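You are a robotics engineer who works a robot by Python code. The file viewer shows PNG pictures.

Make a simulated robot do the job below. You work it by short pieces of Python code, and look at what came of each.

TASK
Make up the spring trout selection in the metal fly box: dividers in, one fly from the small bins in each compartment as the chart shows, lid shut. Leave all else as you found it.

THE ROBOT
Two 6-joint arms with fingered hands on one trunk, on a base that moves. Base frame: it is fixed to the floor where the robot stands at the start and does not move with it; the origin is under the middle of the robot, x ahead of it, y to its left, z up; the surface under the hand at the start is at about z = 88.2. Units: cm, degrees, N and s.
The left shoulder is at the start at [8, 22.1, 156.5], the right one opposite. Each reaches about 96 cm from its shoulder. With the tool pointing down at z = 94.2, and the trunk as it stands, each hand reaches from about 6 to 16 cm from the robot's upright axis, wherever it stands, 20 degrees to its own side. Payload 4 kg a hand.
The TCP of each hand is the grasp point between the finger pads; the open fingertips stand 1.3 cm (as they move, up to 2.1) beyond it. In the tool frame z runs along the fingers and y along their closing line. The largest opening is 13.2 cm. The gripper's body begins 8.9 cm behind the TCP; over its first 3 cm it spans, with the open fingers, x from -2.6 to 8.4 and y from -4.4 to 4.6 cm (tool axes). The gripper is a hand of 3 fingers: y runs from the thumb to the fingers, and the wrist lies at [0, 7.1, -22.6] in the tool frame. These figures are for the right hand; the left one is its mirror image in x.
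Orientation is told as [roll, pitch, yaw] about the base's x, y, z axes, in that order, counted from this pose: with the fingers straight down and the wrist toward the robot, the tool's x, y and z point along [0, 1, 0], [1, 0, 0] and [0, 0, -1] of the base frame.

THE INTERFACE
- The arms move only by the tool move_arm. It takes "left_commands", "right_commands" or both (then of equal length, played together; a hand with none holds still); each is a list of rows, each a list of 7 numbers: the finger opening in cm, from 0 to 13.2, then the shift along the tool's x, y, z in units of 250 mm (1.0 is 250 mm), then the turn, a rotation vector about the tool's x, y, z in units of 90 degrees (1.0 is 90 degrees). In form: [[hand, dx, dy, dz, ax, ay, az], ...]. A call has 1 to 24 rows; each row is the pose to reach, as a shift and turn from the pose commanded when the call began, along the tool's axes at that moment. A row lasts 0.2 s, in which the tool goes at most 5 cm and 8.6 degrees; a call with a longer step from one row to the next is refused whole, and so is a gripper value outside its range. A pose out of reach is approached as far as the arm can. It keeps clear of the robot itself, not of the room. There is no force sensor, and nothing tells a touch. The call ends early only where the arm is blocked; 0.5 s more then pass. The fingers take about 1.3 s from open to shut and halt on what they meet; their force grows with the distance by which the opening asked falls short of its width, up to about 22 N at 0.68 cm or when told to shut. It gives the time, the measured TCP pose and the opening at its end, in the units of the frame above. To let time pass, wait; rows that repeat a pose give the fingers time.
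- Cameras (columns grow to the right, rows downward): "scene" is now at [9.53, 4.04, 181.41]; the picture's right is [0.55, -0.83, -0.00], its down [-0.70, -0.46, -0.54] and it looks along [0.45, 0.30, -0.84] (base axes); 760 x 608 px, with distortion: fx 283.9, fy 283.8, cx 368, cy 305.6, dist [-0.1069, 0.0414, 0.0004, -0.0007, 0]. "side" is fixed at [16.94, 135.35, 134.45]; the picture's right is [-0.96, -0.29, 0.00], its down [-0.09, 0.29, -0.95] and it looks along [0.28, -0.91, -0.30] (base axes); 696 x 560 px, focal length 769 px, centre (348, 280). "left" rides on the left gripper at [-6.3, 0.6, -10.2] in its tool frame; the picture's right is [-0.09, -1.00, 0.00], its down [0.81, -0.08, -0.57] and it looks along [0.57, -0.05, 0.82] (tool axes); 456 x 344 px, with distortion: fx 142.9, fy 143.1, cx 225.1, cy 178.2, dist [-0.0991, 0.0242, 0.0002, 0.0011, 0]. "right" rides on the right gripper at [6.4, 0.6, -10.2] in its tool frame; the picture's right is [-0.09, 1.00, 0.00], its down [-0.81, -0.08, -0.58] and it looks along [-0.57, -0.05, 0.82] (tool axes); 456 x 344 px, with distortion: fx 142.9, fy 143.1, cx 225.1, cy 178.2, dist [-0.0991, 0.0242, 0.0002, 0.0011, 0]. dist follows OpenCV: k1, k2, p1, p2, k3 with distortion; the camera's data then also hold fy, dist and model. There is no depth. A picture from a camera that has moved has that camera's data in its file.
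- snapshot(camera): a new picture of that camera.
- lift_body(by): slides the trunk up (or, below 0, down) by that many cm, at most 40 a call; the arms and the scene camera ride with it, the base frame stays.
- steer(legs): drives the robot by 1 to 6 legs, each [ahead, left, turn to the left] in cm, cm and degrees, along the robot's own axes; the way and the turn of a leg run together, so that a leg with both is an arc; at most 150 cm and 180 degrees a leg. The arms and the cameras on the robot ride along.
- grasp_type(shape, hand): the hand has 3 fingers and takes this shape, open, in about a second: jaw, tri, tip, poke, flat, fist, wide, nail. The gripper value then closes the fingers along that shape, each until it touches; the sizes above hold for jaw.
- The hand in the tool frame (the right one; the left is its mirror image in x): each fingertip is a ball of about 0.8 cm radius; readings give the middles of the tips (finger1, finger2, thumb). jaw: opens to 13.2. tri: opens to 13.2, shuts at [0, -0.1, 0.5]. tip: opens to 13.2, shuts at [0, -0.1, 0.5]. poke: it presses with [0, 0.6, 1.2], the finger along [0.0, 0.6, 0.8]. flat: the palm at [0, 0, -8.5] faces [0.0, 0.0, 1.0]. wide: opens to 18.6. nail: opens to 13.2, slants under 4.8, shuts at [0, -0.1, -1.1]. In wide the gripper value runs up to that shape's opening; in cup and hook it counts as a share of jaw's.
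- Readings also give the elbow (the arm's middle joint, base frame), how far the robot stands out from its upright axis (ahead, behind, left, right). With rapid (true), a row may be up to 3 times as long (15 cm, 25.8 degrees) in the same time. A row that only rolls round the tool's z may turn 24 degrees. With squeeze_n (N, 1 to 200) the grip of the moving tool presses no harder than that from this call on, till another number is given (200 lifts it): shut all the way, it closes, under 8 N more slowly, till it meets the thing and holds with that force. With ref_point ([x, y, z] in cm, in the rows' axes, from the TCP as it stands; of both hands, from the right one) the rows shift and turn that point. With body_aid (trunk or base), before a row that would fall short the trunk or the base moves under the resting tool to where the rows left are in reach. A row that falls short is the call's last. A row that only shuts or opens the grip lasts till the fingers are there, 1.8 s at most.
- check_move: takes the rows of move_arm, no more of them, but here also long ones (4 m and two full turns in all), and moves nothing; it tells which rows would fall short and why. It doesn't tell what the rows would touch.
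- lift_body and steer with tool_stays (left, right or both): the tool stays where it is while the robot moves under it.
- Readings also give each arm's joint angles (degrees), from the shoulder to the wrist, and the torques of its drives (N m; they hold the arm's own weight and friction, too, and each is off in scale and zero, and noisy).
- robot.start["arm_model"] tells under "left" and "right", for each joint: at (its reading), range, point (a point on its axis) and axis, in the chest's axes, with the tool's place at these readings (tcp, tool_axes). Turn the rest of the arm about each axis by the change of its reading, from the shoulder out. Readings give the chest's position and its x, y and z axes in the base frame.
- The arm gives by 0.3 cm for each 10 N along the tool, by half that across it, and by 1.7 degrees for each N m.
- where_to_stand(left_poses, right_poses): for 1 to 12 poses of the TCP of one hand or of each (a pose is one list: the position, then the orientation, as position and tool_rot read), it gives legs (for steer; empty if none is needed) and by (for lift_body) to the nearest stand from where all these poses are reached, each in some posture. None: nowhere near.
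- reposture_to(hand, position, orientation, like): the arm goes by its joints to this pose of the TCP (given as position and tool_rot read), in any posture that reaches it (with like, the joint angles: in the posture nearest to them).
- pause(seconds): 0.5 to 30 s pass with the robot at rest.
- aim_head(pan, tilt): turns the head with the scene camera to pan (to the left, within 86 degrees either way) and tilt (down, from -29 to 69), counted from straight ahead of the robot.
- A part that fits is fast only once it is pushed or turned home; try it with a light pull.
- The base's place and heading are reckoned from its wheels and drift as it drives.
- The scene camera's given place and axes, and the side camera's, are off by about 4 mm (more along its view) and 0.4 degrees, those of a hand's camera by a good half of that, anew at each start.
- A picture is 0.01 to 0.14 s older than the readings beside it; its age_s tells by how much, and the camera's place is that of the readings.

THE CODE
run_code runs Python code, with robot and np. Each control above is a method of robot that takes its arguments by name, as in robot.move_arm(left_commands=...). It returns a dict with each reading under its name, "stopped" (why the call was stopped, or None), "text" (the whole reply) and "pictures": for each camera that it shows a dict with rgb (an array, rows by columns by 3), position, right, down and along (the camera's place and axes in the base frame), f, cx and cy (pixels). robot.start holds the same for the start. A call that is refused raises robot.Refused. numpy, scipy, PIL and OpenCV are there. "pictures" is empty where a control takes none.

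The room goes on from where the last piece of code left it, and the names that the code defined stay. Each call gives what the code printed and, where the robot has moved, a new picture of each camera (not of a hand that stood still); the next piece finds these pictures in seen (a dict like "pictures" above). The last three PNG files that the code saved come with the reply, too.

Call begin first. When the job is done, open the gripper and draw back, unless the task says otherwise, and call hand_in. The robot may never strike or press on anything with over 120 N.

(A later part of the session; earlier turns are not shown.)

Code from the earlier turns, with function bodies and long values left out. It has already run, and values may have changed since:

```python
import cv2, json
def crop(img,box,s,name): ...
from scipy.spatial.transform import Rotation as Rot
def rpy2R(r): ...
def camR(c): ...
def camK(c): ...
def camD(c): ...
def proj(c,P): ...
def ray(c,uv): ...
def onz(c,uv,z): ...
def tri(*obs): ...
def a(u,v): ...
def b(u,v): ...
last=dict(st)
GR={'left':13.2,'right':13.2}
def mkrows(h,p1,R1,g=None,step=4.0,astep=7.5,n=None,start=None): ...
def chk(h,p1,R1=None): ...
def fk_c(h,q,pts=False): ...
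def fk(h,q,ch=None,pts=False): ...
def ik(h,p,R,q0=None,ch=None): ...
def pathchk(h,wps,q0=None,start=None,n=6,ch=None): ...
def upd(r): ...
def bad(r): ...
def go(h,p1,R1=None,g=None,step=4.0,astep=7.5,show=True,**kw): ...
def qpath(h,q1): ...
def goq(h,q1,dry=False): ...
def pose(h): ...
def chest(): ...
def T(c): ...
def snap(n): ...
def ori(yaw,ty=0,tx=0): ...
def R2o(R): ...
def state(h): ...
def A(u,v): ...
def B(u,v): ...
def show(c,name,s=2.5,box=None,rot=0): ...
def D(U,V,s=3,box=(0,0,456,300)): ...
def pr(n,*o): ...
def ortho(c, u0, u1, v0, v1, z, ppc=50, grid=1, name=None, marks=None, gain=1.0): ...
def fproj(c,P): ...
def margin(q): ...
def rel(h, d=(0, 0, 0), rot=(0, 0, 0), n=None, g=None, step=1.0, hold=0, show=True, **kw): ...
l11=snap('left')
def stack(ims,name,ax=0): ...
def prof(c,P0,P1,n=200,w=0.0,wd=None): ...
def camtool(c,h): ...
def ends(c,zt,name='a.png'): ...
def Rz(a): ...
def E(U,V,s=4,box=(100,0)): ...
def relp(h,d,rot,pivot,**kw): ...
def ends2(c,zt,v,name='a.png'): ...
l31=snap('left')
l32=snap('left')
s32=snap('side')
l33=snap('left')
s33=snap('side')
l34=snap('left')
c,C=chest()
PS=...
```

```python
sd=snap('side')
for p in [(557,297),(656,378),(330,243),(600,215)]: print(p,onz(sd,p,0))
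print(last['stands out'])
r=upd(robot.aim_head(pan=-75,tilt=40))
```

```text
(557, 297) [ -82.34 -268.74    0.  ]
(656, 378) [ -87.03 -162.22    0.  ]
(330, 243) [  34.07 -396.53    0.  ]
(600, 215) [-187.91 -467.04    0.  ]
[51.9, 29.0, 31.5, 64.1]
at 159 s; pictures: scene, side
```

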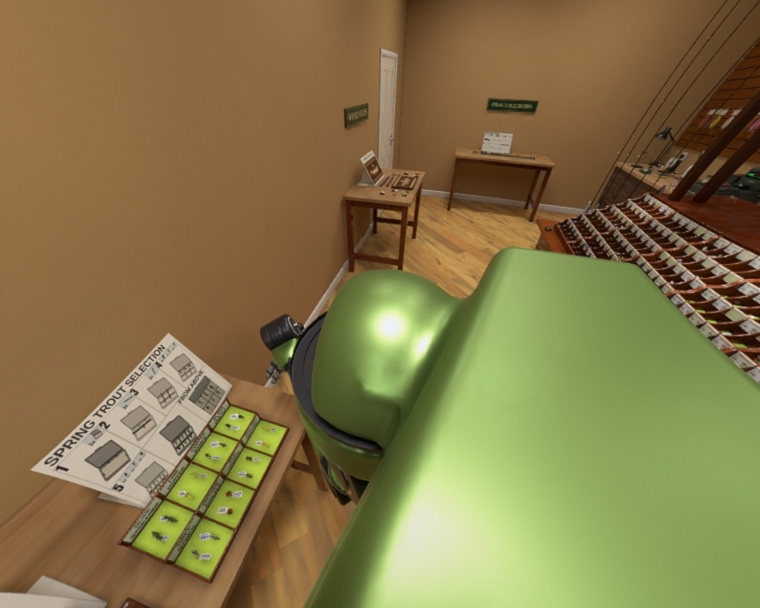

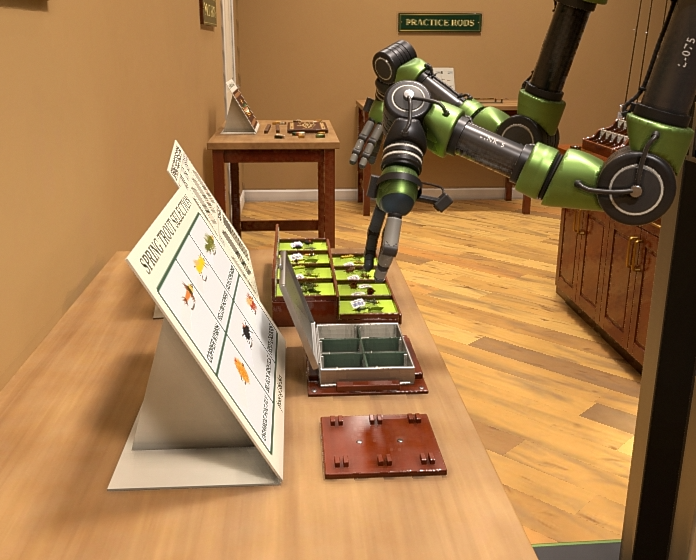

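```python
r=upd(robot.aim_head(pan=20,tilt=55))
r=upd(robot.steer(legs=[[0,-38,0]])); state('left'); print(last['robot x, y, heading'])
ims=[]
for shp in ['tip','nail']:
    r=upd(robot.grasp_type(shape=shp,hand='left')); print(shp,last['left_fingertips'],last['left_grip_width'])
    row=[]
    for g in [3.0,2.0,1.0,0]:
        rel('left',g=g,n=1,hold=2,show=False,squeeze_n=5); print(g,last['left_fingertips'],last['left_grip_width'])
        if g in (2.0,0): row.append(cv2.resize(snap('left')['rgb'][90:300,100:350],None,fx=2.5,fy=2.5,interpolation=cv2.INTER_CUBIC))
    ims.append(np.concatenate(row,1))
stack(ims,'a.png')
```

```text
left [ 52.69 -27.3  101.97] [-89.7 -12.3   0.4] grip 3.0 q [-25.2, 5.0, 0.0, 105.7, -44.9, -112.1, -78.1] t 164.7
[17.83, -35.61, 22.7]
tip [[-1.16, 7.21, 0.57], [1.13, 7.16, 0.6], [0.0, -7.4, 0.53]] 13.09
3.0 [[-1.2, 2.34, 0.53], [1.24, 2.28, 0.48], [0.08, -2.37, 0.42]] 2.91
2.0 [[-1.19, 1.77, 0.49], [1.27, 1.84, 0.46], [0.01, -1.93, 0.39]] 2.03
1.0 [[-1.19, 1.4, 0.61], [1.19, 1.29, 0.56], [-0.02, -1.46, 0.4]] 0.87
0 [[-1.27, 0.34, 0.5], [1.22, 0.35, 0.54], [0.03, -0.5, 0.33]] 0.0
nail [[-1.12, 7.0, 0.59], [1.16, 6.65, 0.8], [-0.02, -7.2, 0.53]] 13.1
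3.0 [[-1.15, 2.33, -0.99], [1.29, 2.28, -1.06], [-0.05, -2.34, -1.21]] 3.01
2.0 [[-1.13, 1.83, -1.01], [1.22, 1.74, -1.11], [-0.03, -1.9, -1.17]] 2.02
1.0 [[-1.17, 1.23, -1.09], [1.25, 1.32, -1.08], [-0.05, -1.4, -1.22]] 0.94
0 [[-1.19, 0.45, -1.24], [1.18, 0.52, -1.16], [0.03, -0.56, -1.24]] 0.0
at 178 s; pictures: scene, right, left, side, a.png
```

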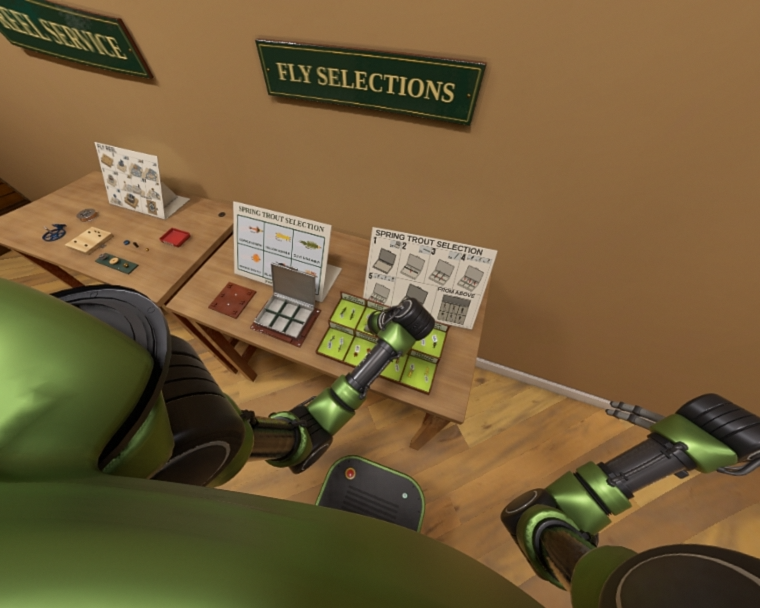

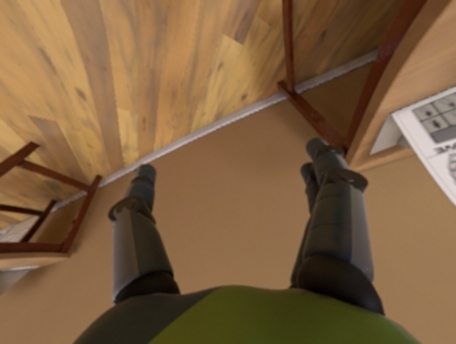

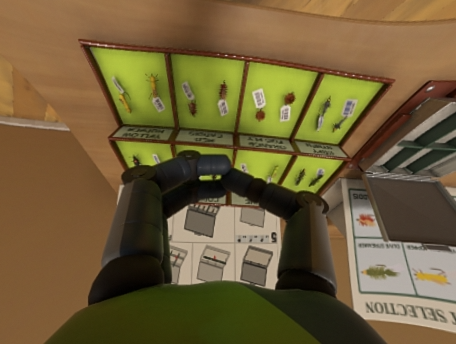

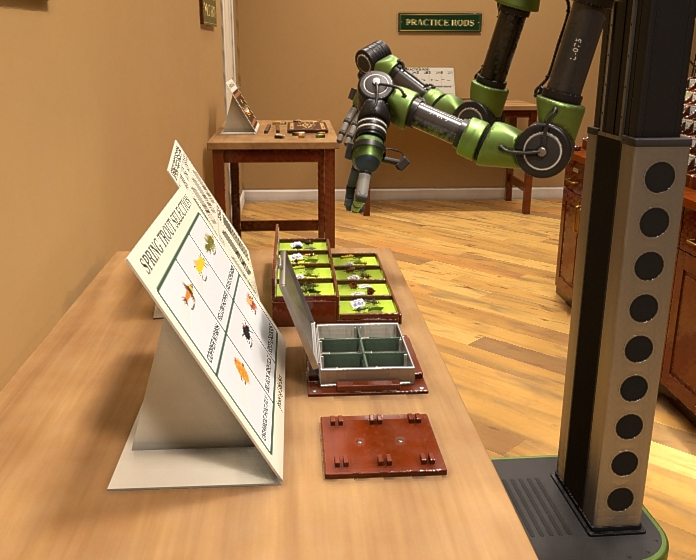

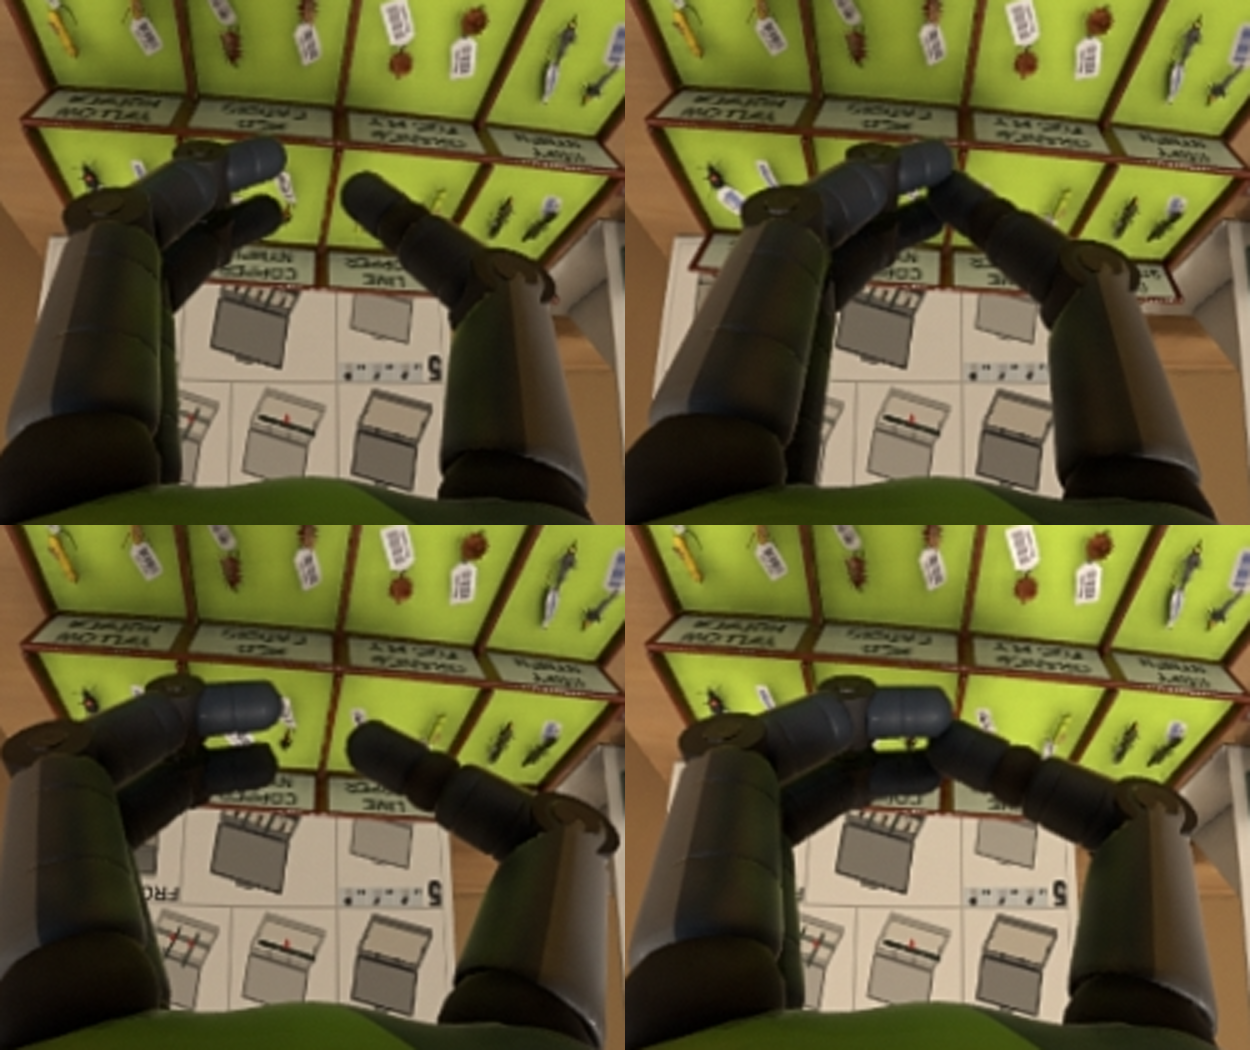

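```python
r=upd(robot.grasp_type(shape='tip',hand='left')); GR['left']=7
go('left',[58,-30,99],ori(-90,-8),g=7)
go('left',[66,-31,96],ori(-90,0))
f1=snap('left'); show(f1,'a.png',4,(60,0,400,220),2)
go('left',[62,-39,96],ori(-90,-10))
f2=snap('left'); show(f2,'b.png',4,(60,0,400,220),2)
go('left',[54,-36,95],ori(-90,-8))
f3=snap('left'); show(f3,'c.png',4,(60,0,400,220),2)
```

```text
left [ 57.87 -29.96  99.09] [-90.1  -7.9   0.2] grip 8.06 q [-24.7, 15.2, 0.0, 88.1, -42.2, -109.3, -75.9] t 180.4
left [ 66.01 -30.99  96.14] [-90.1   0.1  -0.1] grip 6.96 q [-21.0, 34.7, 0.0, 53.0, -37.7, -100.9, -73.0] t 181.7
left [ 62.18 -39.01  95.91] [-89.9 -10.2  -0.1] grip 6.96 q [-31.8, 27.3, 0.0, 64.6, -39.5, -103.8, -60.7] t 182.9
left [ 53.88 -35.85  94.98] [-89.8  -8.2   0.1] grip 6.96 q [-33.2, 13.7, 0.0, 83.4, -39.8, -110.1, -64.3] t 184.1
at 184 s; pictures: scene, left, side, a.png, b.png, c.png
```

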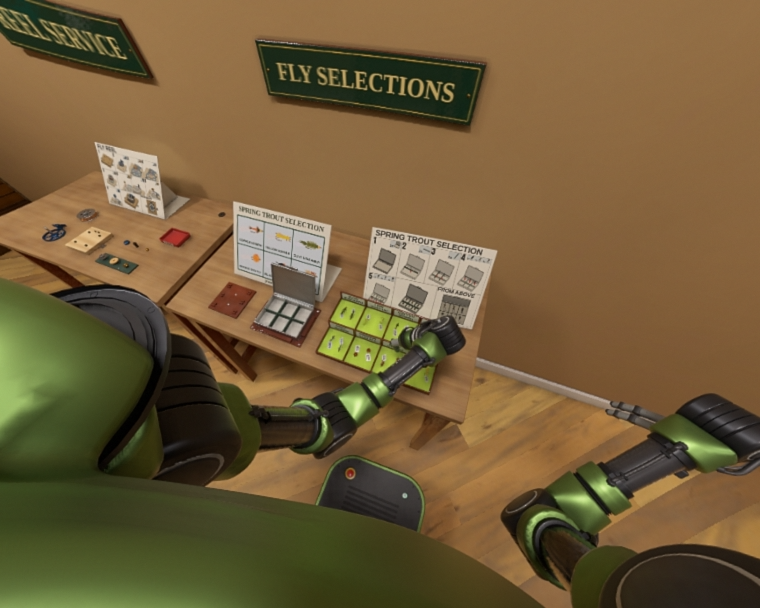

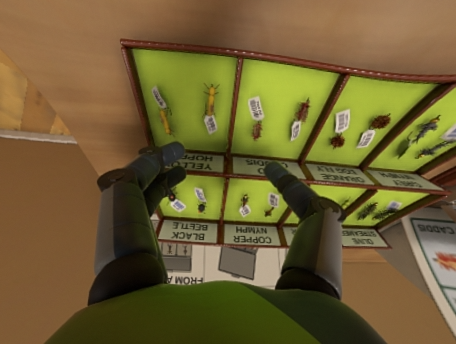

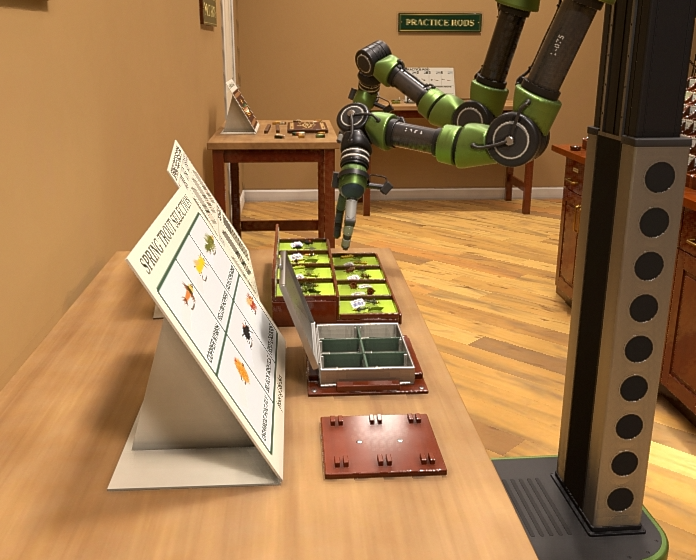

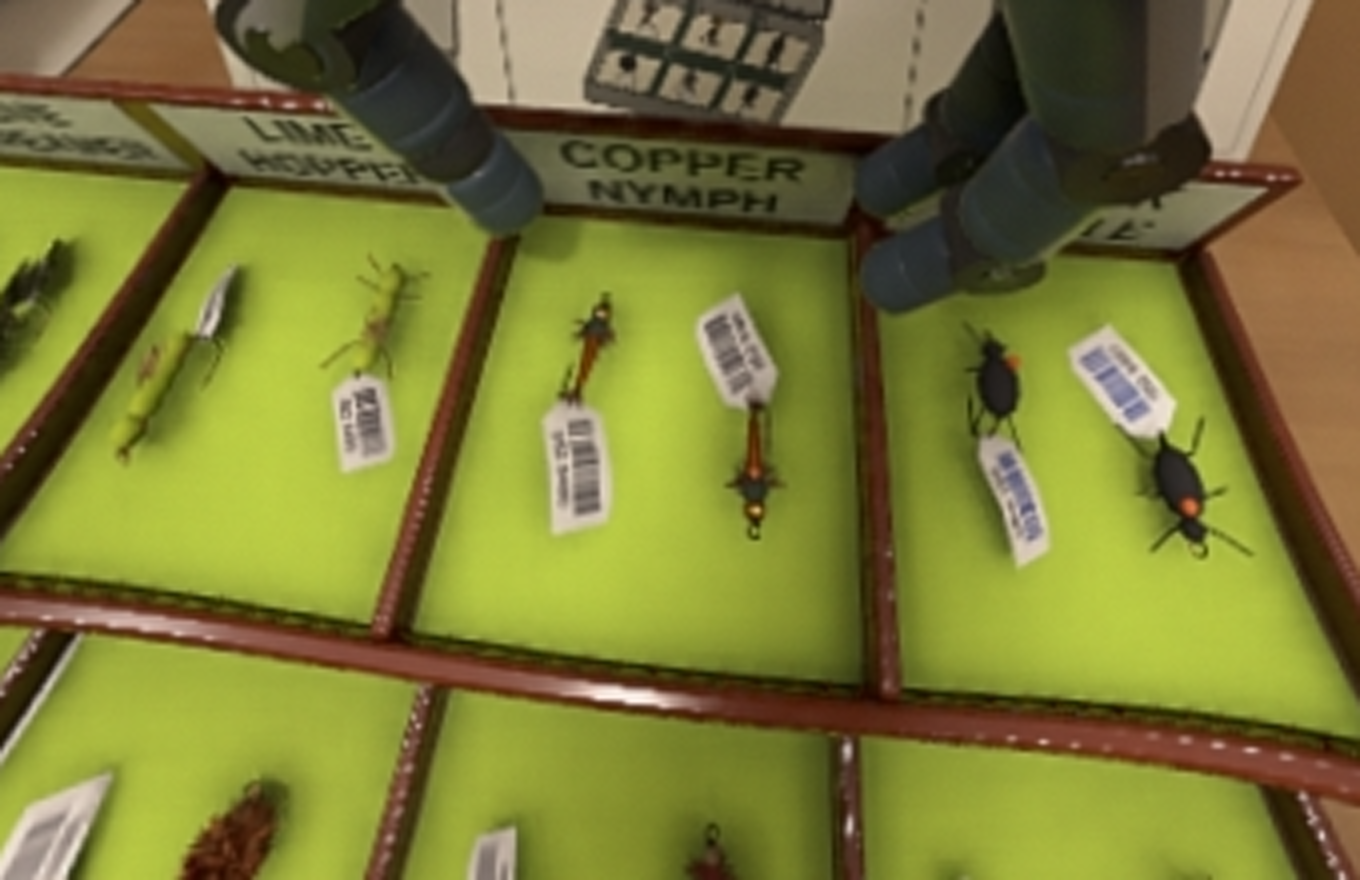

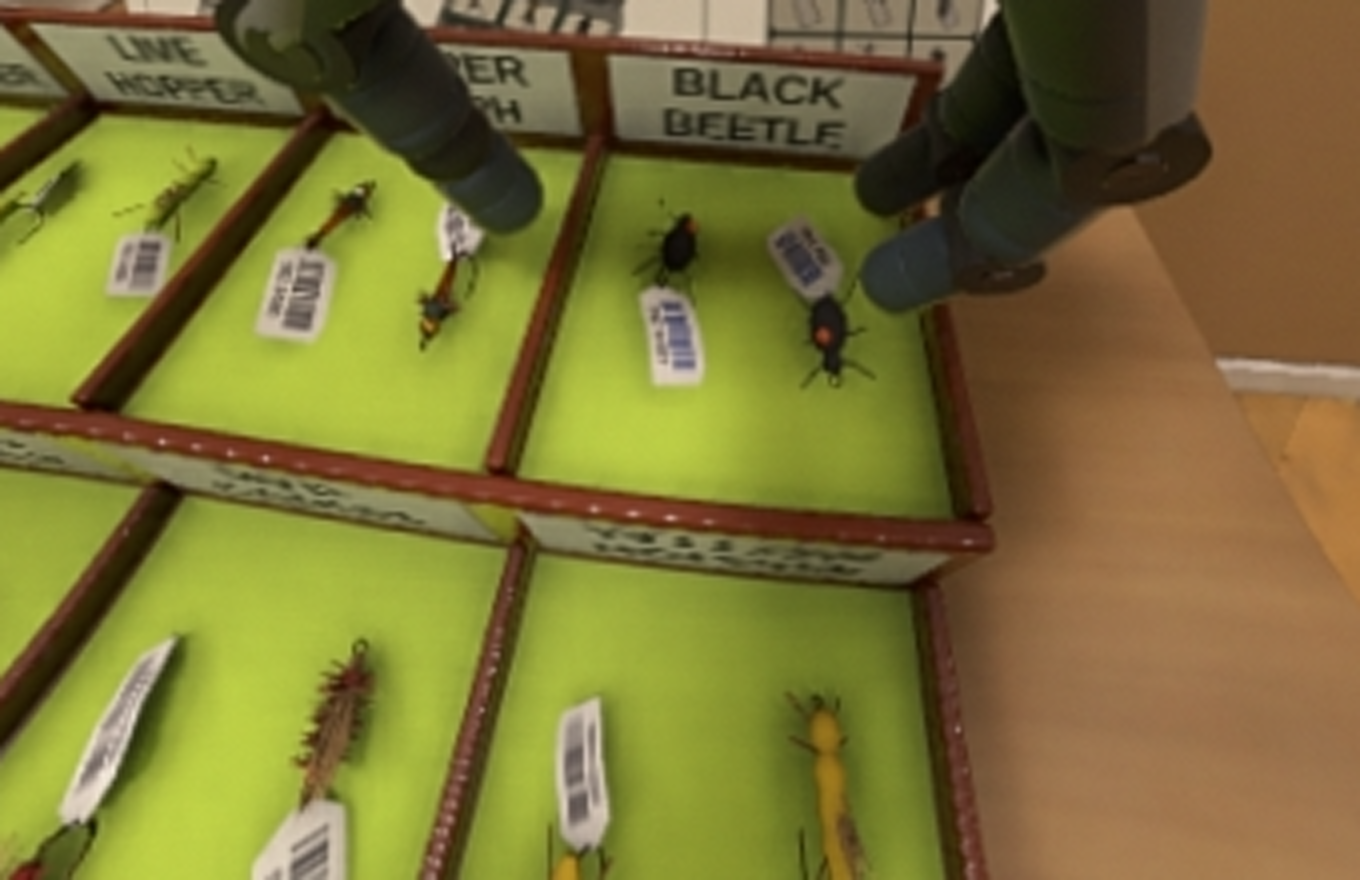

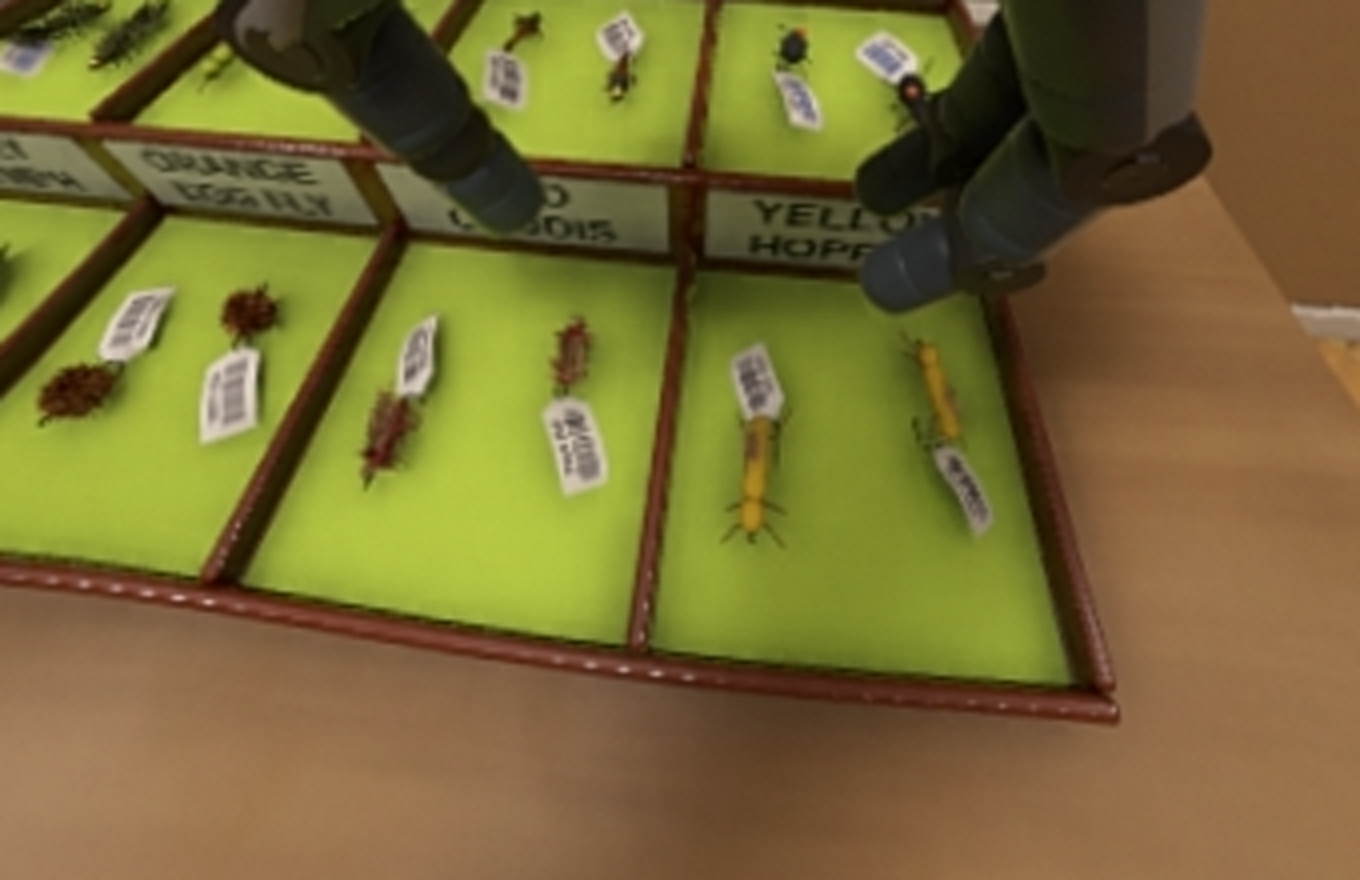

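```python
def F(U,V): return D(U,V,4,(60,0,400,220))
pr('nymphL bead',(f1,F(603,312)),(f2,F(366,189)))
pr('nymphL thorax',(f1,F(597,329)),(f2,F(355,202)),(f3,F(526,27)))
pr('nymphL tail',(f1,F(577,400)),(f2,F(311,246)))
pr('nymphL tag c1',(f1,F(553,534)),(f2,F(256,333)),(f3,F(486,96)))
pr('nymphL tag c2',(f1,F(609,521)),(f2,F(316,341)),(f3,F(527,110)))
pr('nymphR bead',(f1,F(754,514)),(f2,F(429,327)),(f3,F(618,91)))
pr('nymphR tail',(f1,F(756,404)),(f2,F(457,256)))
pr('beetleL spot',(f1,F(1013,361)),(f2,F(694,225)),(f3,F(804,32)))
pr('beetleL body',(f1,F(998,387)),(f2,F(679,249)),(f3,F(793,48)))
pr('beetleR spot',(f1,F(1190,506)),(f2,F(823,334)),(f3,F(912,90)))
pr('beetleR body',(f1,F(1178,480)),(f2,F(829,322)))
pr('beetleL tag c1',(f1,F(1019,567)),(f2,F(655,384)),(f3,F(793,123)))
pr('beetleL tag c2',(f1,F(1051,550)),(f2,F(704,382)),(f3,F(823,129)))
pr('beetleR tag c1',(f1,F(1068,351)),(f2,F(768,240)),(f3,F(856,50)))
pr('beetleR tag c2',(f1,F(1109,325)),(f2,F(803,217)),(f3,F(885,32)))
pr('floor corner beetle FL',(f1,F(901,688)),(f2,F(519,474)),(f3,F(704,170)))
pr('floor corner nymph BR',(f1,F(847,240)),(f2,F(584,153)))
pr('wall top nymph/beetle front',(f1,F(888,698)),(f2,F(498,472)),(f3,F(690,168)))
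pr('hopperR head',(f2,F(823,722)),(f3,F(926,352)))
pr('hopperL tagc1',(f2,F(599,697)),(f3,F(762,342)))
pr('hopperL tagc2',(f2,F(563,713)),(f3,F(729,362)))
pr('front floor corner',(f2,F(538,555)),(f3,F(697,277)))
pr('caddisR eye',(f2,F(360,647)),(f1,F(260,785)))
_=ortho(f1,56,69,-45,-20,92.2,55,1,'a.png')
_=ortho(f3,45,58,-45,-20,88.8,55,1,'b.png')
```

```text
nymphL bead [ 64.58 -28.63  92.19] [0.2, 0.2]
nymphL thorax [ 64.15 -28.41  92.01] [1.0, 0.4, 0.8]
nymphL tail [ 62.21 -28.41  92.46] [0.8, 0.7]
nymphL tag c1 [ 59.47 -28.47  92.45] [0.1, 0.2, 0.1]
nymphL tag c2 [ 59.86 -29.51  91.61] [0.2, 0.5, 0.4]
nymphR bead [ 60.28 -32.67  92.34] [0.1, 0.1, 0.1]
nymphR tail [ 62.53 -32.58  92.33] [0.9, 0.8]
beetleL spot [ 63.96 -38.84  92.66] [0.3, 0.3, 0.3]
beetleL body [ 63.39 -38.49  92.33] [0.4, 0.1, 0.4]
beetleR spot [ 60.92 -42.22  92.77] [0.4, 0.3, 0.3]
beetleR body [ 61.48 -42.45  92.41] [0.2, 0.2]
beetleL tag c1 [ 59.6  -38.4   92.13] [0.5, 0.2, 0.3]
beetleL tag c2 [ 59.99 -39.48  91.61] [0.4, 0.4, 0.4]
beetleR tag c1 [ 64.63 -41.02  91.56] [0.5, 0.4, 0.1]
beetleR tag c2 [ 65.21 -42.05  92.08] [0.6, 0.7, 0.2]
floor corner beetle FL [ 57.37 -35.76  91.97] [0.1, 0.4, 0.3]
floor corner nymph BR [ 67.2  -34.99  92.07] [0.9, 0.8]
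wall top nymph/beetle front [ 57.25 -35.39  92.2 ] [0.5, 0.3, 0.5]
hopperR head [ 53.87 -42.7   88.65] [0.2, 0.2]
hopperL tagc1 [ 53.85 -37.84  88.55] [0.1, 0.1]
hopperL tagc2 [ 53.48 -36.97  87.74] [0.6, 0.4]
front floor corner [ 56.52 -35.62  87.59] [0.5, 0.4]
caddisR eye [ 55.04 -29.76  93.74] [64.0, 76.7]
at 184 s; pictures: a.png, b.png
```

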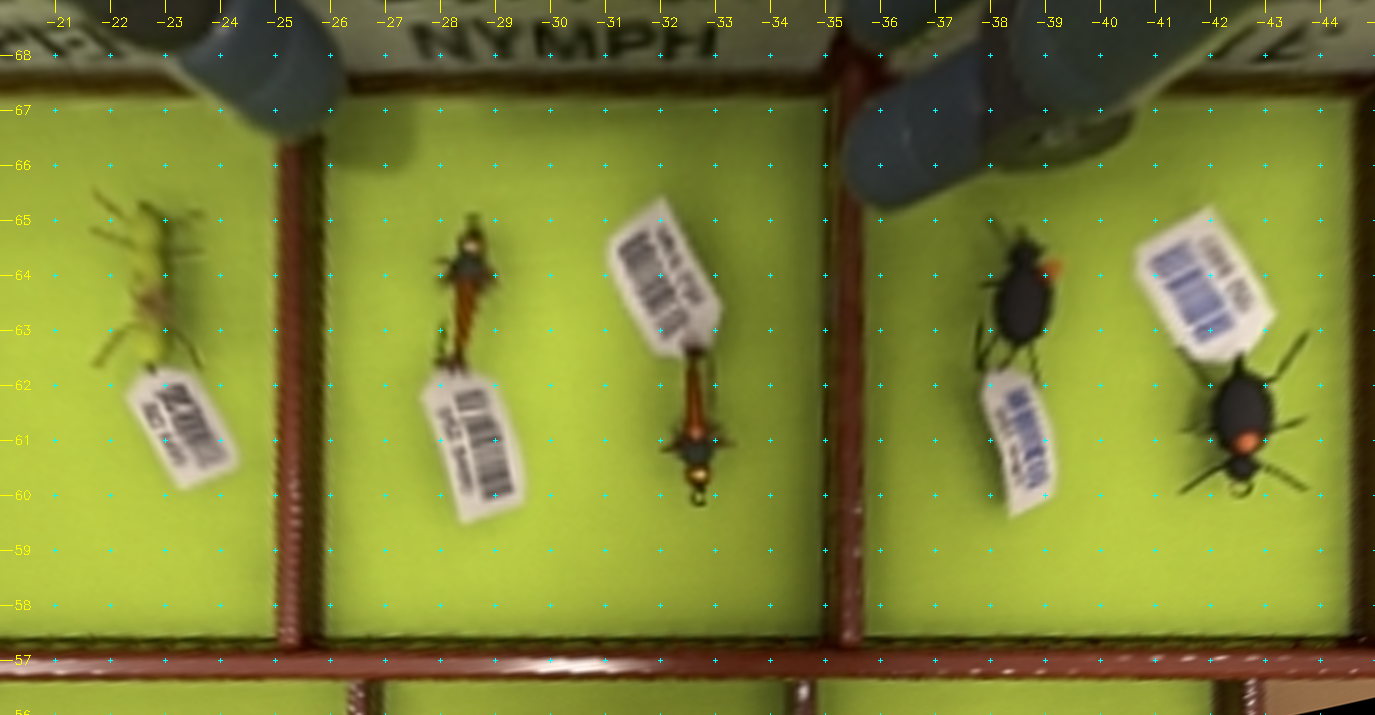

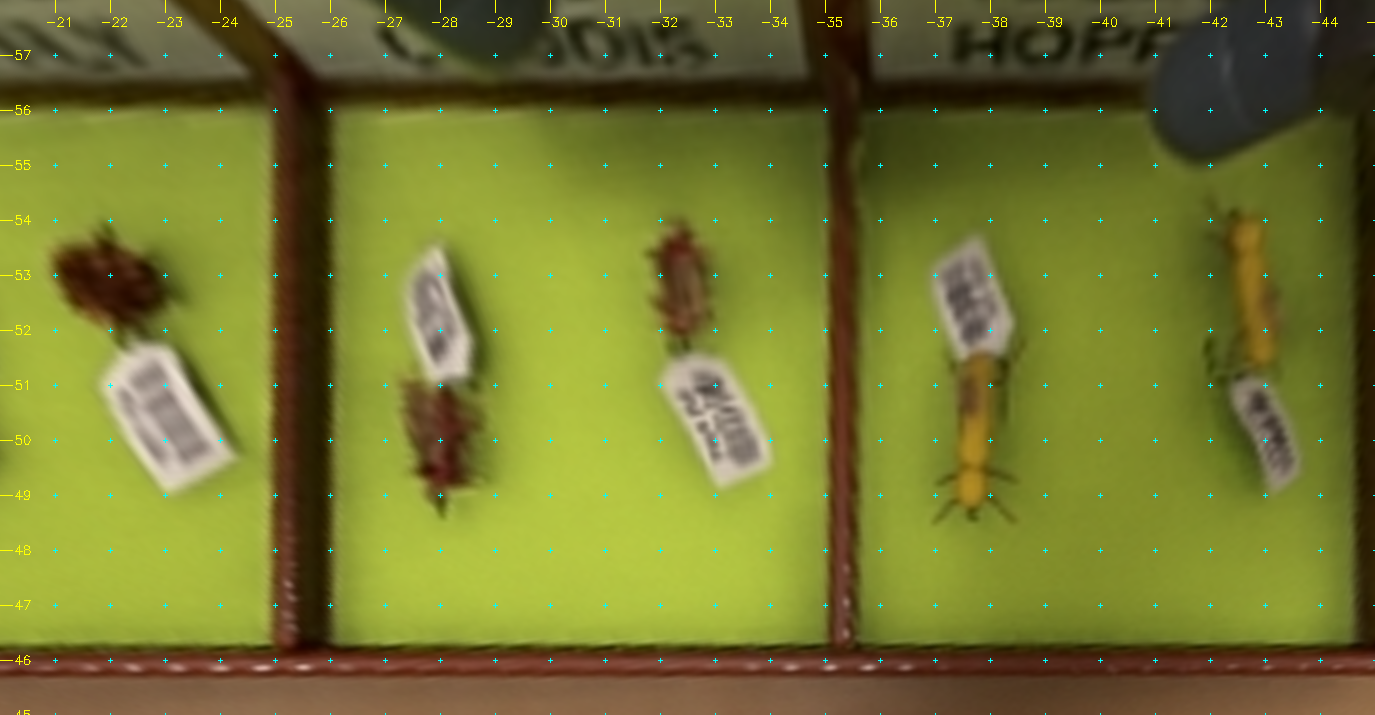

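```python
def tips(h='left'):
    p,R=pose(h); return np.array([p+R@np.array(t) for t in last[h+'_fingertips']])
def look(z,name='a.png',half=4.5,ppc=110,center=None,gain=1.15):
    c=snap('left'); p=pose('left')[0] if center is None else center
    u=round(p[0]-1); v=round(p[1])
    ortho(c,u-half,u+half,v-half-1,v+half+1,z,ppc,1,name,marks=list(tips()),gain=gain); return c
go('left',[56,-31,98],ori(-92,-8),g=1.8)
go('left',[63.45,-28.47,96],ori(-95))
go('left',[63.45,-28.47,94.4],ori(-95),step=1)
g1=look(92.25); print(tips(),last['left_joint torques'])
s=snap('side'); show(s,'b.png',8,(265,200,385,300))
```

```text
left [ 56.03 -31.15  97.83] [-92.2  -7.8  -0.1] grip 2.76 q [-27.0, 12.8, 0.0, 89.2, -41.8, -108.7, -74.7] t 185.1
left [ 63.35 -28.38  95.89] [-95.1   0.1  -0.2] grip 1.68 q [-19.7, 26.5, 0.0, 66.6, -39.4, -101.0, -81.3] t 186.5
left [ 63.65 -28.59  94.77] [-95.1   0.   -0.1] grip 1.68 q [-19.8, 27.3, 0.0, 63.1, -39.1, -98.9, -79.4] t 187.3
[[ 62.28 -30.24  94.11]
 [ 64.69 -30.4   94.14]
 [ 63.81 -26.78  94.39]] [-0.7, 18.46, 0.28, 6.29, -0.39, -0.09, 0.08]
at 187 s; pictures: scene, left, side, a.png, b.png
```

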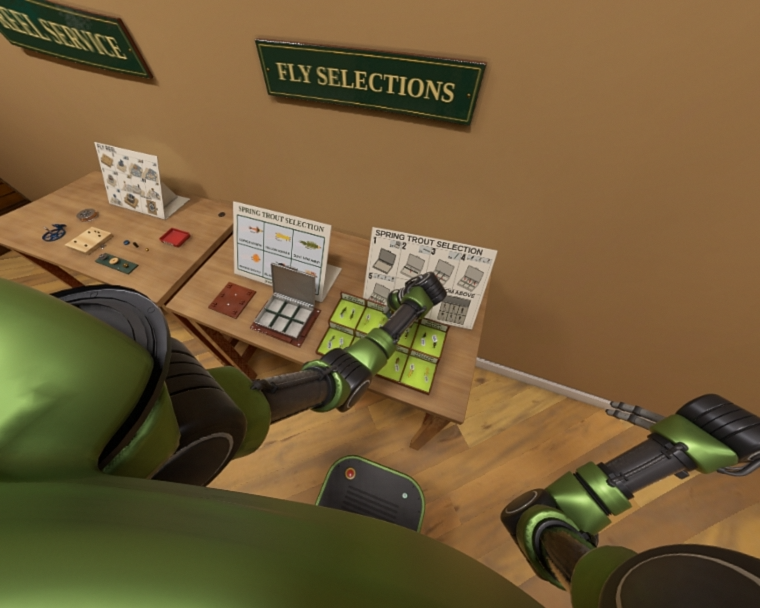

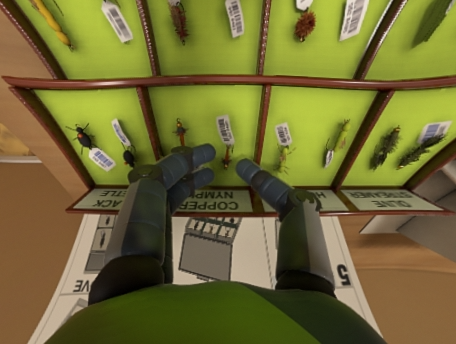

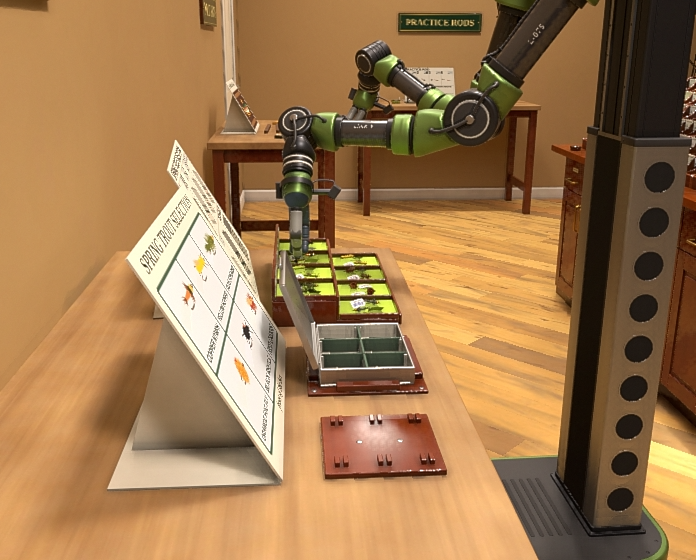

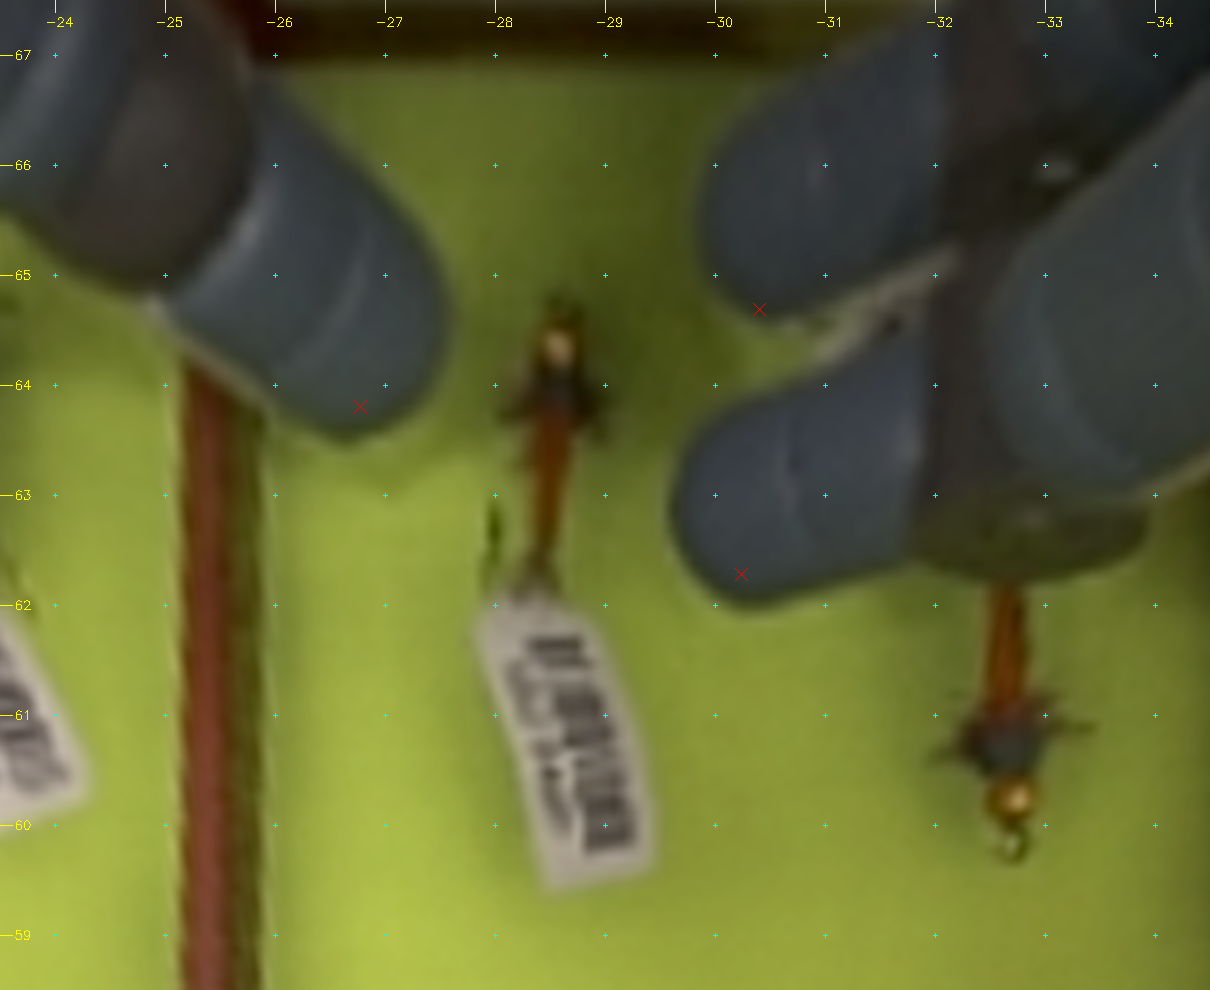

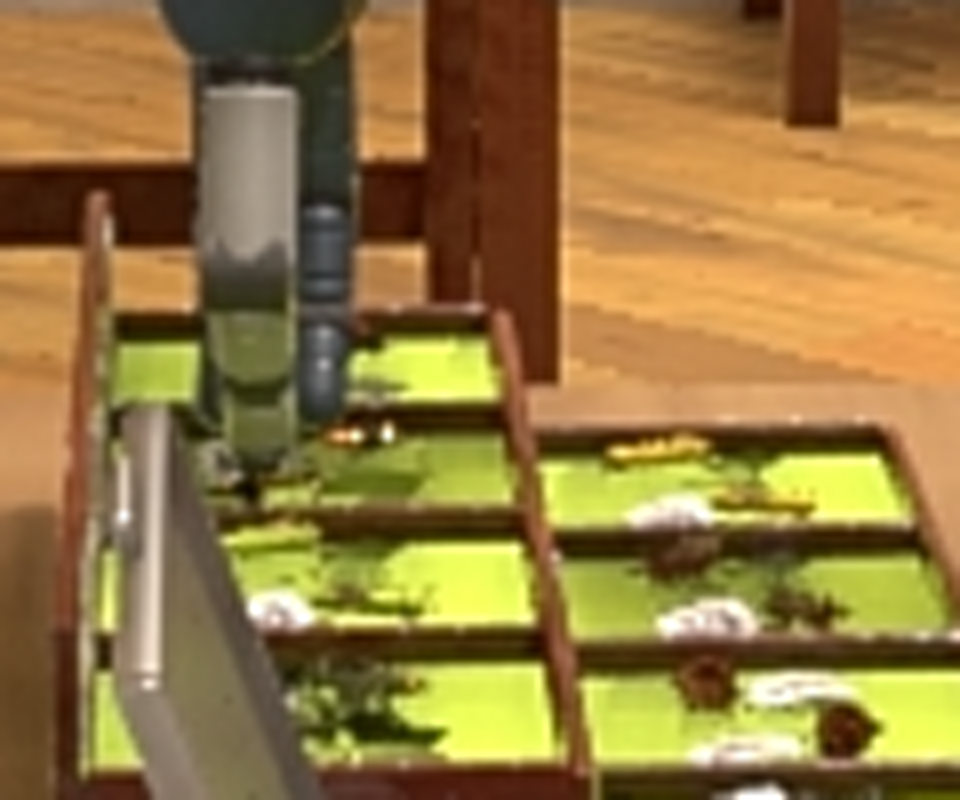

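```python
RC=camtool(l11,'left')[1]
RC=Rot.from_matrix(np.array([camtool(g1,'left')[1],np.array([[-0.09,-1,0],[0.81,-0.08,-0.57],[0.57,-0.05,0.82]]).T])).mean().as_matrix()
def cpose(c):
    R=camR(c)@RC.T; return c['position']-R@np.array([-6.3,0.6,-10.2]),R
def ctips(c):
    p,R=cpose(c); return np.array([p+R@np.array(t) for t in last['left_fingertips']])
def look(z,name='a.png',half=4.5,ppc=100,center=None,gain=1.15):
    c=snap('left'); p=cpose(c)[0] if center is None else center
    u=round(p[0]-1); v=round(p[1])
    ortho(c,u-half,u+half,v-half-1,v+half+1,z,ppc,1,name,marks=list(ctips(c))+[cpose(c)[0]],gain=gain)
    print('cam tcp',cpose(c)[0],R2o(cpose(c)[1]).round(1),'read',pose('left')[0]); return c
print(cpose(g1)[0],R2o(cpose(g1)[1]))
def tq(): return np.array(last['left_joint torques'])
def sig(): t=tq(); return t[1]+t[3]
def touchdown(first,steps=6,d=0.15,thr=1.6):
    rel('left',(0,0,-first),step=0.4,hold=1,show=False); s0=sig(); print('base',round(s0,2),pose('left')[0])
    for k in range(steps):
        rel('left',(0,0,-d),n=1,hold=1,show=False); print(round(sig()-s0,2),pose('left')[0])
        if sig()<s0-thr: return True
    return False
pc=cpose(g1)[0]
rel('left',(63.25-pc[0],-28.42-pc[1],-0.3),n=2)
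print(touchdown(0.9))
g2=look(92.25); print(last['left_fingertips'])
```

```text
[ 63.38 -28.61  94.68] [-95.01  -0.11  -0.05]
left [ 63.41 -28.26  94.27] [-95.1   0.   -0.1] grip 1.68 q [-19.6, 26.9, 0.0, 63.1, -39.1, -98.5, -79.3] t 188.2
base 24.43 [ 63.46 -28.34  93.54]
0.39 [ 63.29 -28.44  93.28]
-0.03 [ 63.3  -28.44  93.27]
-1.24 [ 63.4  -28.45  93.23]
-3.85 [ 63.45 -28.31  93.1 ]
True
cam tcp [ 63.33 -28.31  93.22] [-95.1  -0.3  -0.2] read [ 63.45 -28.31  93.1 ]
[[-1.15, 1.79, 0.48], [1.21, 1.62, 0.46], [-0.04, -1.78, 0.43]]
at 192 s; pictures: scene, left, side, a.png
```

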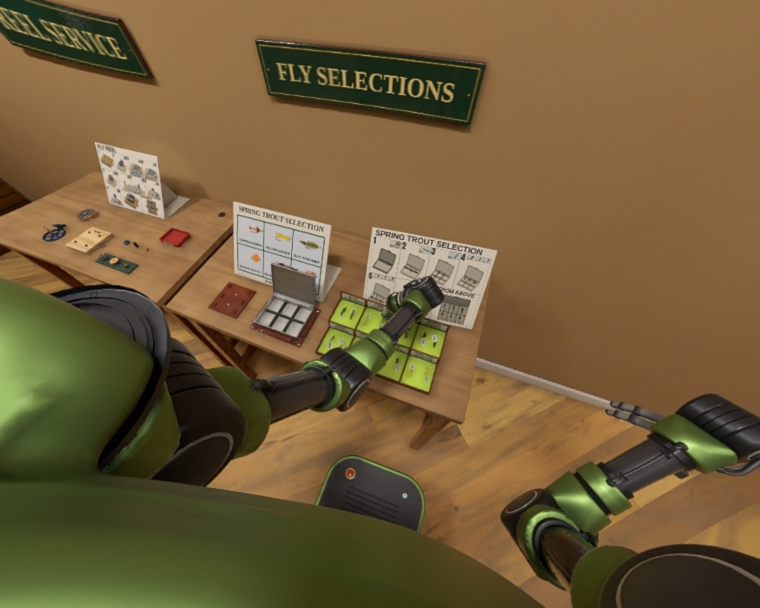

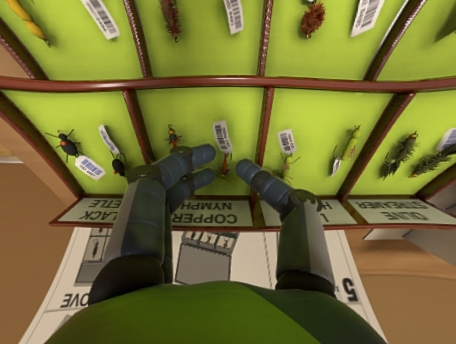

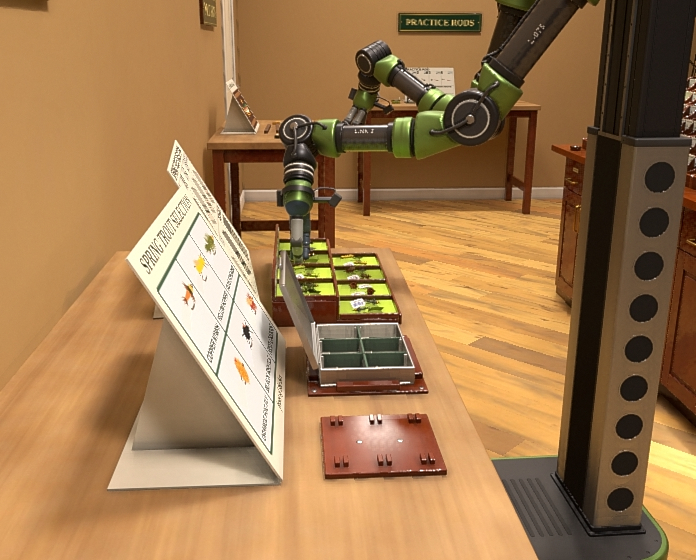

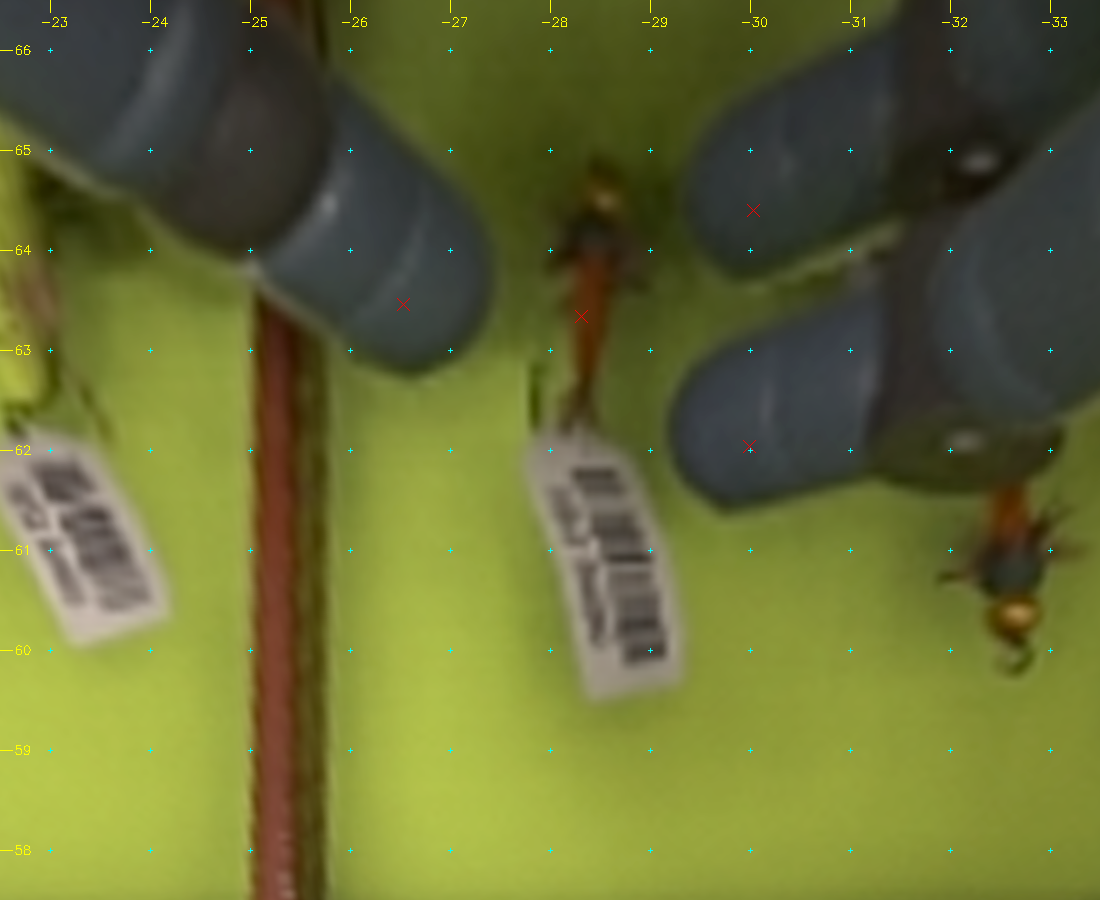

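```python
rel('left',(0.05,-0.05,0.2),n=1,hold=1); print(sig())
rel('left',g=0,n=1,hold=3,squeeze_n=5); print(last['left_fingertips'],sig())
g3=look(92.4,'a.png')
rel('left',(0,0,2.4),step=0.6)
g4=look(cpose(snap('left'))[0][2]-0.7,'b.png'); print(last['left_fingertips'])
s=snap('side'); show(s,'c.png',8,(265,200,385,300))
```

```text
left [ 63.48 -28.32  93.14] [-95.1   0.   -0.1] grip 1.85 q [-19.6, 27.5, 0.0, 60.2, -38.9, -96.7, -77.8] t 192.3
23.04
left [ 63.45 -28.36  93.13] [-95.1   0.   -0. ] grip 0.31 q [-19.7, 27.5, 0.0, 60.2, -38.9, -96.9, -77.8] t 193.9
[[-1.24, 0.64, 0.37], [1.17, 0.91, 0.46], [0.02, -0.87, 0.3]] 23.26
cam tcp [ 63.48 -28.42  93.31] [-95.1  -0.1   0. ] read [ 63.45 -28.36  93.13]
left [ 63.58 -28.32  95.43] [-95.1   0.   -0. ] grip 0.0 q [-19.7, 26.9, 0.0, 65.0, -39.4, -100.1, -80.5] t 195.3
cam tcp [ 63.43 -28.35  95.66] [-95.   -0.    0.1] read [ 63.58 -28.32  95.43]
[[-1.22, 0.47, 0.41], [1.2, 0.46, 0.39], [-0.05, -0.53, 0.19]]
at 195 s; pictures: scene, left, side, a.png, b.png, c.png
```

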